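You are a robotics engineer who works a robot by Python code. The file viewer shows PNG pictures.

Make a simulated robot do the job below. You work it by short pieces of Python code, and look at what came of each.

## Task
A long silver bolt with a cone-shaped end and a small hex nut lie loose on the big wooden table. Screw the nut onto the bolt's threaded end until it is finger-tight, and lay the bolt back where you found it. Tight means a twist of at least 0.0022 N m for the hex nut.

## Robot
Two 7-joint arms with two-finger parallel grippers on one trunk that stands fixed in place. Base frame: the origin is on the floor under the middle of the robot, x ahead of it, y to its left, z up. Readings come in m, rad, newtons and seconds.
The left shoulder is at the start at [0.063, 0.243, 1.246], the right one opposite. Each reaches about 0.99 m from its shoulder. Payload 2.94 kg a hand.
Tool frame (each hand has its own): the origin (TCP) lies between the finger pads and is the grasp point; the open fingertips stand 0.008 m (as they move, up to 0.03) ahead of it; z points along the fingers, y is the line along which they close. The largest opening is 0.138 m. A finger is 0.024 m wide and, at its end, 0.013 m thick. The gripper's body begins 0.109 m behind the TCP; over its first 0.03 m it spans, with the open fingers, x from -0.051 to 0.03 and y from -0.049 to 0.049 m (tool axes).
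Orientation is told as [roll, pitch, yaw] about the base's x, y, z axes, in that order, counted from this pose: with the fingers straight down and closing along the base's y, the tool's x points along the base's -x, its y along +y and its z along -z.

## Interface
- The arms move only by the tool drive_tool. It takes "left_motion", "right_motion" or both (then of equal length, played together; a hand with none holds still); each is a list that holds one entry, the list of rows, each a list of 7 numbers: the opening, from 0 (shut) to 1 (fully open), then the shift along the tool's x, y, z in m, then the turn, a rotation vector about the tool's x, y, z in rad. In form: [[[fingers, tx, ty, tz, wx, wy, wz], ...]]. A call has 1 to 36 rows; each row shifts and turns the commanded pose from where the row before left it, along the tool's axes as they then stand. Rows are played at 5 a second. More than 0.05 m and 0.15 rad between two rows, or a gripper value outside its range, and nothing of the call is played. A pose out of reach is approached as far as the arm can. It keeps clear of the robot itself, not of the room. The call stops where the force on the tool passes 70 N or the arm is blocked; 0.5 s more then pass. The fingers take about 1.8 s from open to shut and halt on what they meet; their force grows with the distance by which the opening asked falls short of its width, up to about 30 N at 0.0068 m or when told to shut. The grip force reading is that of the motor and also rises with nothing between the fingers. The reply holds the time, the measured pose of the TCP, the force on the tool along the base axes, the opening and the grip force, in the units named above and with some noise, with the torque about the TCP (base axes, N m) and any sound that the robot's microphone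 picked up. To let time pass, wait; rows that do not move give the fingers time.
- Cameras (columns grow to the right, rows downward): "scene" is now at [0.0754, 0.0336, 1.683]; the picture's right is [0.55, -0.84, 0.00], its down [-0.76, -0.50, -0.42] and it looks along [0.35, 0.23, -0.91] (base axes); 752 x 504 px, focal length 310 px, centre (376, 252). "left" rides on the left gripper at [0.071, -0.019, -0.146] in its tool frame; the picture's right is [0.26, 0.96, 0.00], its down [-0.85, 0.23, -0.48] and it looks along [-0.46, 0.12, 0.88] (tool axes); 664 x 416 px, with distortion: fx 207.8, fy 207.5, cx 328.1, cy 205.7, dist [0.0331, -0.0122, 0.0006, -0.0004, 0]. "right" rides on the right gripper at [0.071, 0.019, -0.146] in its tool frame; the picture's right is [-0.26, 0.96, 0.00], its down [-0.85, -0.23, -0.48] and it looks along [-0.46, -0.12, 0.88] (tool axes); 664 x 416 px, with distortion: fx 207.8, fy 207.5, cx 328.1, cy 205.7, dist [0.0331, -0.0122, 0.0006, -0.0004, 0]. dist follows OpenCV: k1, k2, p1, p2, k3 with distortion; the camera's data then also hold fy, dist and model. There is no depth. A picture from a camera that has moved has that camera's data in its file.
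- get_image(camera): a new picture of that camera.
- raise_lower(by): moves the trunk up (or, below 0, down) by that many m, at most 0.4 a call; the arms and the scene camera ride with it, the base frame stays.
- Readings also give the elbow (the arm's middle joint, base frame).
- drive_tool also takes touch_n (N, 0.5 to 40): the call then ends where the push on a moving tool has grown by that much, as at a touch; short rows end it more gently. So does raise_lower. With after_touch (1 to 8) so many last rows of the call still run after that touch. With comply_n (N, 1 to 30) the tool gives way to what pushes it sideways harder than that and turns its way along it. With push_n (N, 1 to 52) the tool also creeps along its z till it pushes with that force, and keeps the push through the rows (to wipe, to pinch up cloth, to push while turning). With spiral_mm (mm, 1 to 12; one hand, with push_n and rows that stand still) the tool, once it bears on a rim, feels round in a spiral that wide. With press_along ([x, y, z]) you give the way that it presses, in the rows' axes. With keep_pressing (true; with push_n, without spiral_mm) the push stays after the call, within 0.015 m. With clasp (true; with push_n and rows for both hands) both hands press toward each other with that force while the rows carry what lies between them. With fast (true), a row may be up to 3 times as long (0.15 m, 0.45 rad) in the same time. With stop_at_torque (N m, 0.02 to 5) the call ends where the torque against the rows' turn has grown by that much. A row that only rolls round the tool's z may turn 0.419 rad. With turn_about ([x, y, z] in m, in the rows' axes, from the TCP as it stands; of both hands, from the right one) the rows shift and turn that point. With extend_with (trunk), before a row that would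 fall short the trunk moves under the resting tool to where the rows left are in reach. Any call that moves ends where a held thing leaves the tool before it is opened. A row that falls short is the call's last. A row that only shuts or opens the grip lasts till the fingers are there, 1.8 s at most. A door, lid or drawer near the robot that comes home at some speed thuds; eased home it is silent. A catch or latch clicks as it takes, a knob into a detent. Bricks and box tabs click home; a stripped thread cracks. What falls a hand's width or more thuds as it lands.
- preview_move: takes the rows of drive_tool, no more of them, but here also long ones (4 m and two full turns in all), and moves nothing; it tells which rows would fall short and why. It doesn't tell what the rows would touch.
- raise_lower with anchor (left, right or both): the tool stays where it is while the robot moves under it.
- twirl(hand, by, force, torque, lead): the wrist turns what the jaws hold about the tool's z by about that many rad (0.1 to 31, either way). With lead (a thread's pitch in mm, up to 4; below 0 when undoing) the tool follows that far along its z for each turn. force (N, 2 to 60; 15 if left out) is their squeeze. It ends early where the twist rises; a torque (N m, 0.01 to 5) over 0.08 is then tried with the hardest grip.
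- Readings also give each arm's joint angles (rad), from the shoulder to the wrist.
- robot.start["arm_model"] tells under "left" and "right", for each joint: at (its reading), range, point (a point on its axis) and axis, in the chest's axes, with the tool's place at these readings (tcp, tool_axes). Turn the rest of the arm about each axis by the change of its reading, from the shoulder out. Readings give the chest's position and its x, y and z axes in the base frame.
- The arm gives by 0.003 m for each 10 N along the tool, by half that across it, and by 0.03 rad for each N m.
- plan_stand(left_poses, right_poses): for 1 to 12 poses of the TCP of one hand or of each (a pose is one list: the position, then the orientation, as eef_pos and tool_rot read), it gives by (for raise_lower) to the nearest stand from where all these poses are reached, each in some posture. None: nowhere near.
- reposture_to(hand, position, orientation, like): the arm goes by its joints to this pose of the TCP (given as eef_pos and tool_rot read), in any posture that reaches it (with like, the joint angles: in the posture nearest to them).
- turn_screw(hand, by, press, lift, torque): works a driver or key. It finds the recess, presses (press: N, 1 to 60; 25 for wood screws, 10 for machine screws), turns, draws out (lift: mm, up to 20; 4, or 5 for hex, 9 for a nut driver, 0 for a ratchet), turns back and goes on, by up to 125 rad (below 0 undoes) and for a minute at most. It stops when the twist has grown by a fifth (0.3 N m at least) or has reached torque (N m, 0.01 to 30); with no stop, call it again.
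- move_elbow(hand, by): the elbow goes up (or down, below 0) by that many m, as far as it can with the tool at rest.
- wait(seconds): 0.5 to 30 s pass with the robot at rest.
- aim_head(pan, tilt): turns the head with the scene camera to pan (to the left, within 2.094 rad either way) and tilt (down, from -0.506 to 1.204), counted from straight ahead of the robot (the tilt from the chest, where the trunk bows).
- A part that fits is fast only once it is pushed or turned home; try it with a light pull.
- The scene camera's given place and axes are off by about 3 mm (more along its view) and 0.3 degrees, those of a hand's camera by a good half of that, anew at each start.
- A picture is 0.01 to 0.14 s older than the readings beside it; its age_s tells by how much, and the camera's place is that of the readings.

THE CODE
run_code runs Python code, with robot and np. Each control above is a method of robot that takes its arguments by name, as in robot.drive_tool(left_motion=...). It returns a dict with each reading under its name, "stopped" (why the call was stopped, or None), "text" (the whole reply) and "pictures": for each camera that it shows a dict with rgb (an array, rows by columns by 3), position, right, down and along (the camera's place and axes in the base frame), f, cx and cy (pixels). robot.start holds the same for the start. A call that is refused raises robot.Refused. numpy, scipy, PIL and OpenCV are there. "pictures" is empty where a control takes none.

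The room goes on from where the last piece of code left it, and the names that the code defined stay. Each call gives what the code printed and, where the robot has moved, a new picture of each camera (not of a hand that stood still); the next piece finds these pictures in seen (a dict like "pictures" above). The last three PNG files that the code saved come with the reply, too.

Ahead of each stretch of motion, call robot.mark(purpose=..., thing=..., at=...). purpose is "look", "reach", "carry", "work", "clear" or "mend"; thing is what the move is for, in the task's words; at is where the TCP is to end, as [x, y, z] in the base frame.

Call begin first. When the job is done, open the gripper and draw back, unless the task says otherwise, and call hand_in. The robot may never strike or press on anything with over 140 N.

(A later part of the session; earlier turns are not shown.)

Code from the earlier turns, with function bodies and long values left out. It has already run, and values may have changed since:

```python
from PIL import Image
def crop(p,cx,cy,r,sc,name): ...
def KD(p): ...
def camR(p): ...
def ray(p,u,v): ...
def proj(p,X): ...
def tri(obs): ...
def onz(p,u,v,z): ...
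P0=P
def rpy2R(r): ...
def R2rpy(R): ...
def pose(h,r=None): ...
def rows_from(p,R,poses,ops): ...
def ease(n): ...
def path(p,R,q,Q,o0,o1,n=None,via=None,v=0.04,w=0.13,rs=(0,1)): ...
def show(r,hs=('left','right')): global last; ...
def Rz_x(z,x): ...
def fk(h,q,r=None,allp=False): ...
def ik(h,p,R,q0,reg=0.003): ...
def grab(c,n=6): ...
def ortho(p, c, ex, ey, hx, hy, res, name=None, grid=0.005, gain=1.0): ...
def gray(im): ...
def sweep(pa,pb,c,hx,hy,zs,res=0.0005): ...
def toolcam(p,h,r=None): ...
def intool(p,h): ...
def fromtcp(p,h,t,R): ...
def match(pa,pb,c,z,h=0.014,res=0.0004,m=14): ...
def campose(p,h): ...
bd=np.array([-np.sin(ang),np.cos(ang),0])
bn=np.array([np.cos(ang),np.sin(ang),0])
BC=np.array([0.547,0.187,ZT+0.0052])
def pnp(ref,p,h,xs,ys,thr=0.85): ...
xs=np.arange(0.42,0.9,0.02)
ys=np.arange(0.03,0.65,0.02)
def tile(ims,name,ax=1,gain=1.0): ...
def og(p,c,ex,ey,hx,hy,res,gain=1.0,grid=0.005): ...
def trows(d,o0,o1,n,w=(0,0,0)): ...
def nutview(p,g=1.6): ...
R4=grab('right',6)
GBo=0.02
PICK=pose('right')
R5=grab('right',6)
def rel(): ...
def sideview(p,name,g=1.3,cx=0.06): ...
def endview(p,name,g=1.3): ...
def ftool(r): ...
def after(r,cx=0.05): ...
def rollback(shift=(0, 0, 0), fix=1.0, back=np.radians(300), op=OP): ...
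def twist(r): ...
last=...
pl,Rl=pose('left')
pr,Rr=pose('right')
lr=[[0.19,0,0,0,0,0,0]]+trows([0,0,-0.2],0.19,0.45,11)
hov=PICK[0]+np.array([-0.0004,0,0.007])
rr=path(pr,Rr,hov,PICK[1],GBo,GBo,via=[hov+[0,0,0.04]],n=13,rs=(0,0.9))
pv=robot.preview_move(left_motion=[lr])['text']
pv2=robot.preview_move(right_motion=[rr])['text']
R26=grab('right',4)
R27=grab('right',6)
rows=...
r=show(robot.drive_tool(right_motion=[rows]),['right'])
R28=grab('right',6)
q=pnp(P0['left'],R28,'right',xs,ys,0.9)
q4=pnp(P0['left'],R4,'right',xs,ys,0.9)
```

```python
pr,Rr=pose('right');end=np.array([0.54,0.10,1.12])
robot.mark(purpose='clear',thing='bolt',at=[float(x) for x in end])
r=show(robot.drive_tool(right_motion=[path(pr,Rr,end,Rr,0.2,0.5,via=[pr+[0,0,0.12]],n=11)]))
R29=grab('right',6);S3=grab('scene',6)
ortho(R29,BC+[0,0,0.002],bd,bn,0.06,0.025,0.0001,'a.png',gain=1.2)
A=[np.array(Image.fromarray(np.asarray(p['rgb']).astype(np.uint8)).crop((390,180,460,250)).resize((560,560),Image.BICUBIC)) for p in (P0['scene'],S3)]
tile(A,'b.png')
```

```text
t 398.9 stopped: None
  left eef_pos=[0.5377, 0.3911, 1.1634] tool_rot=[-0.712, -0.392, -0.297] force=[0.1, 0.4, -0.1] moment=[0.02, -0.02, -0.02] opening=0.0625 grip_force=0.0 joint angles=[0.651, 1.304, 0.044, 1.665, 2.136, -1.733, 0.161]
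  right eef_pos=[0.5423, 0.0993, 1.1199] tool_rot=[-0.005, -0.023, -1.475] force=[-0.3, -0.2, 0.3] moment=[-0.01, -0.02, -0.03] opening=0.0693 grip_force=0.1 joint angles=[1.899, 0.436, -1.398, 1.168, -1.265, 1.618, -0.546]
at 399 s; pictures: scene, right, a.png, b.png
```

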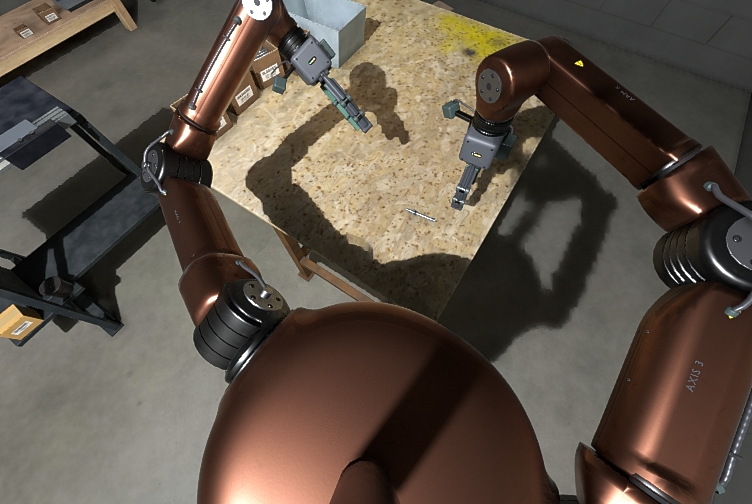

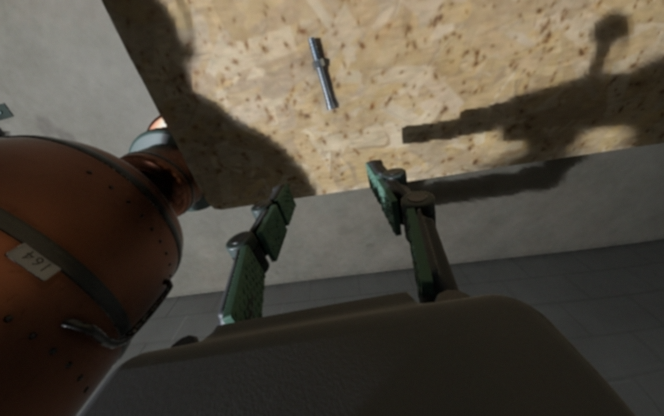

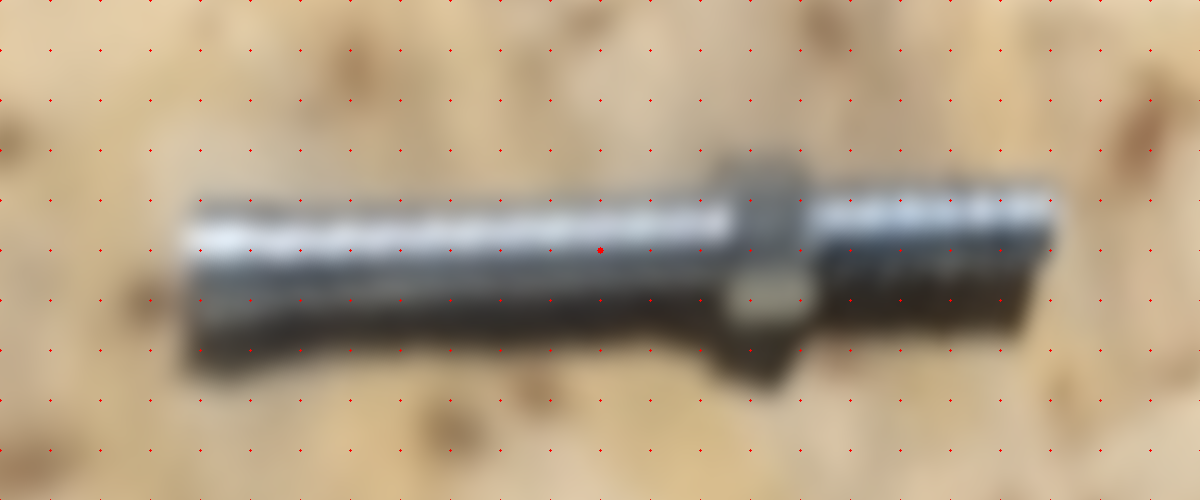

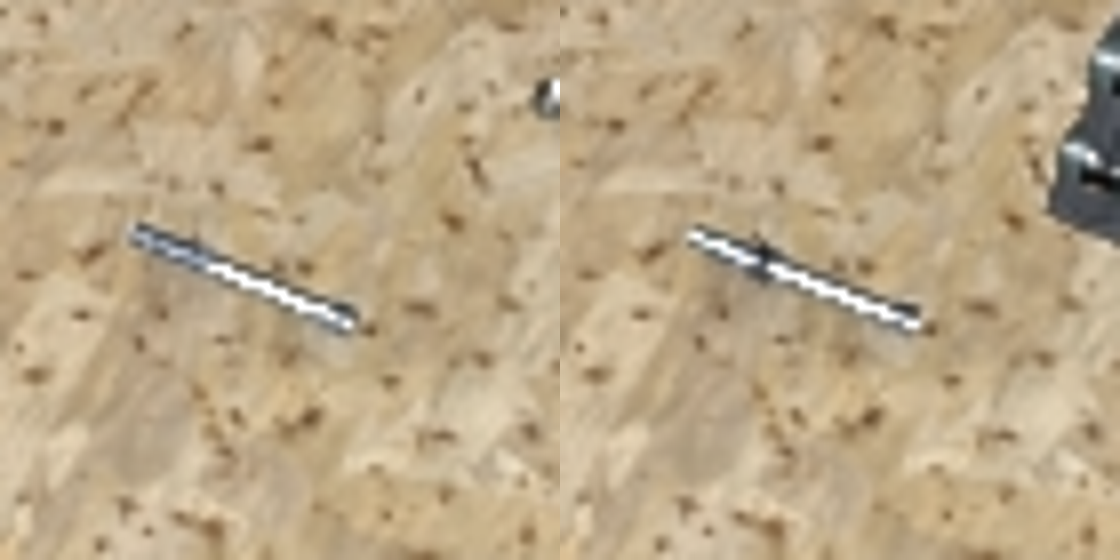

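Request:
hand_in()

```text
Handed in.
```

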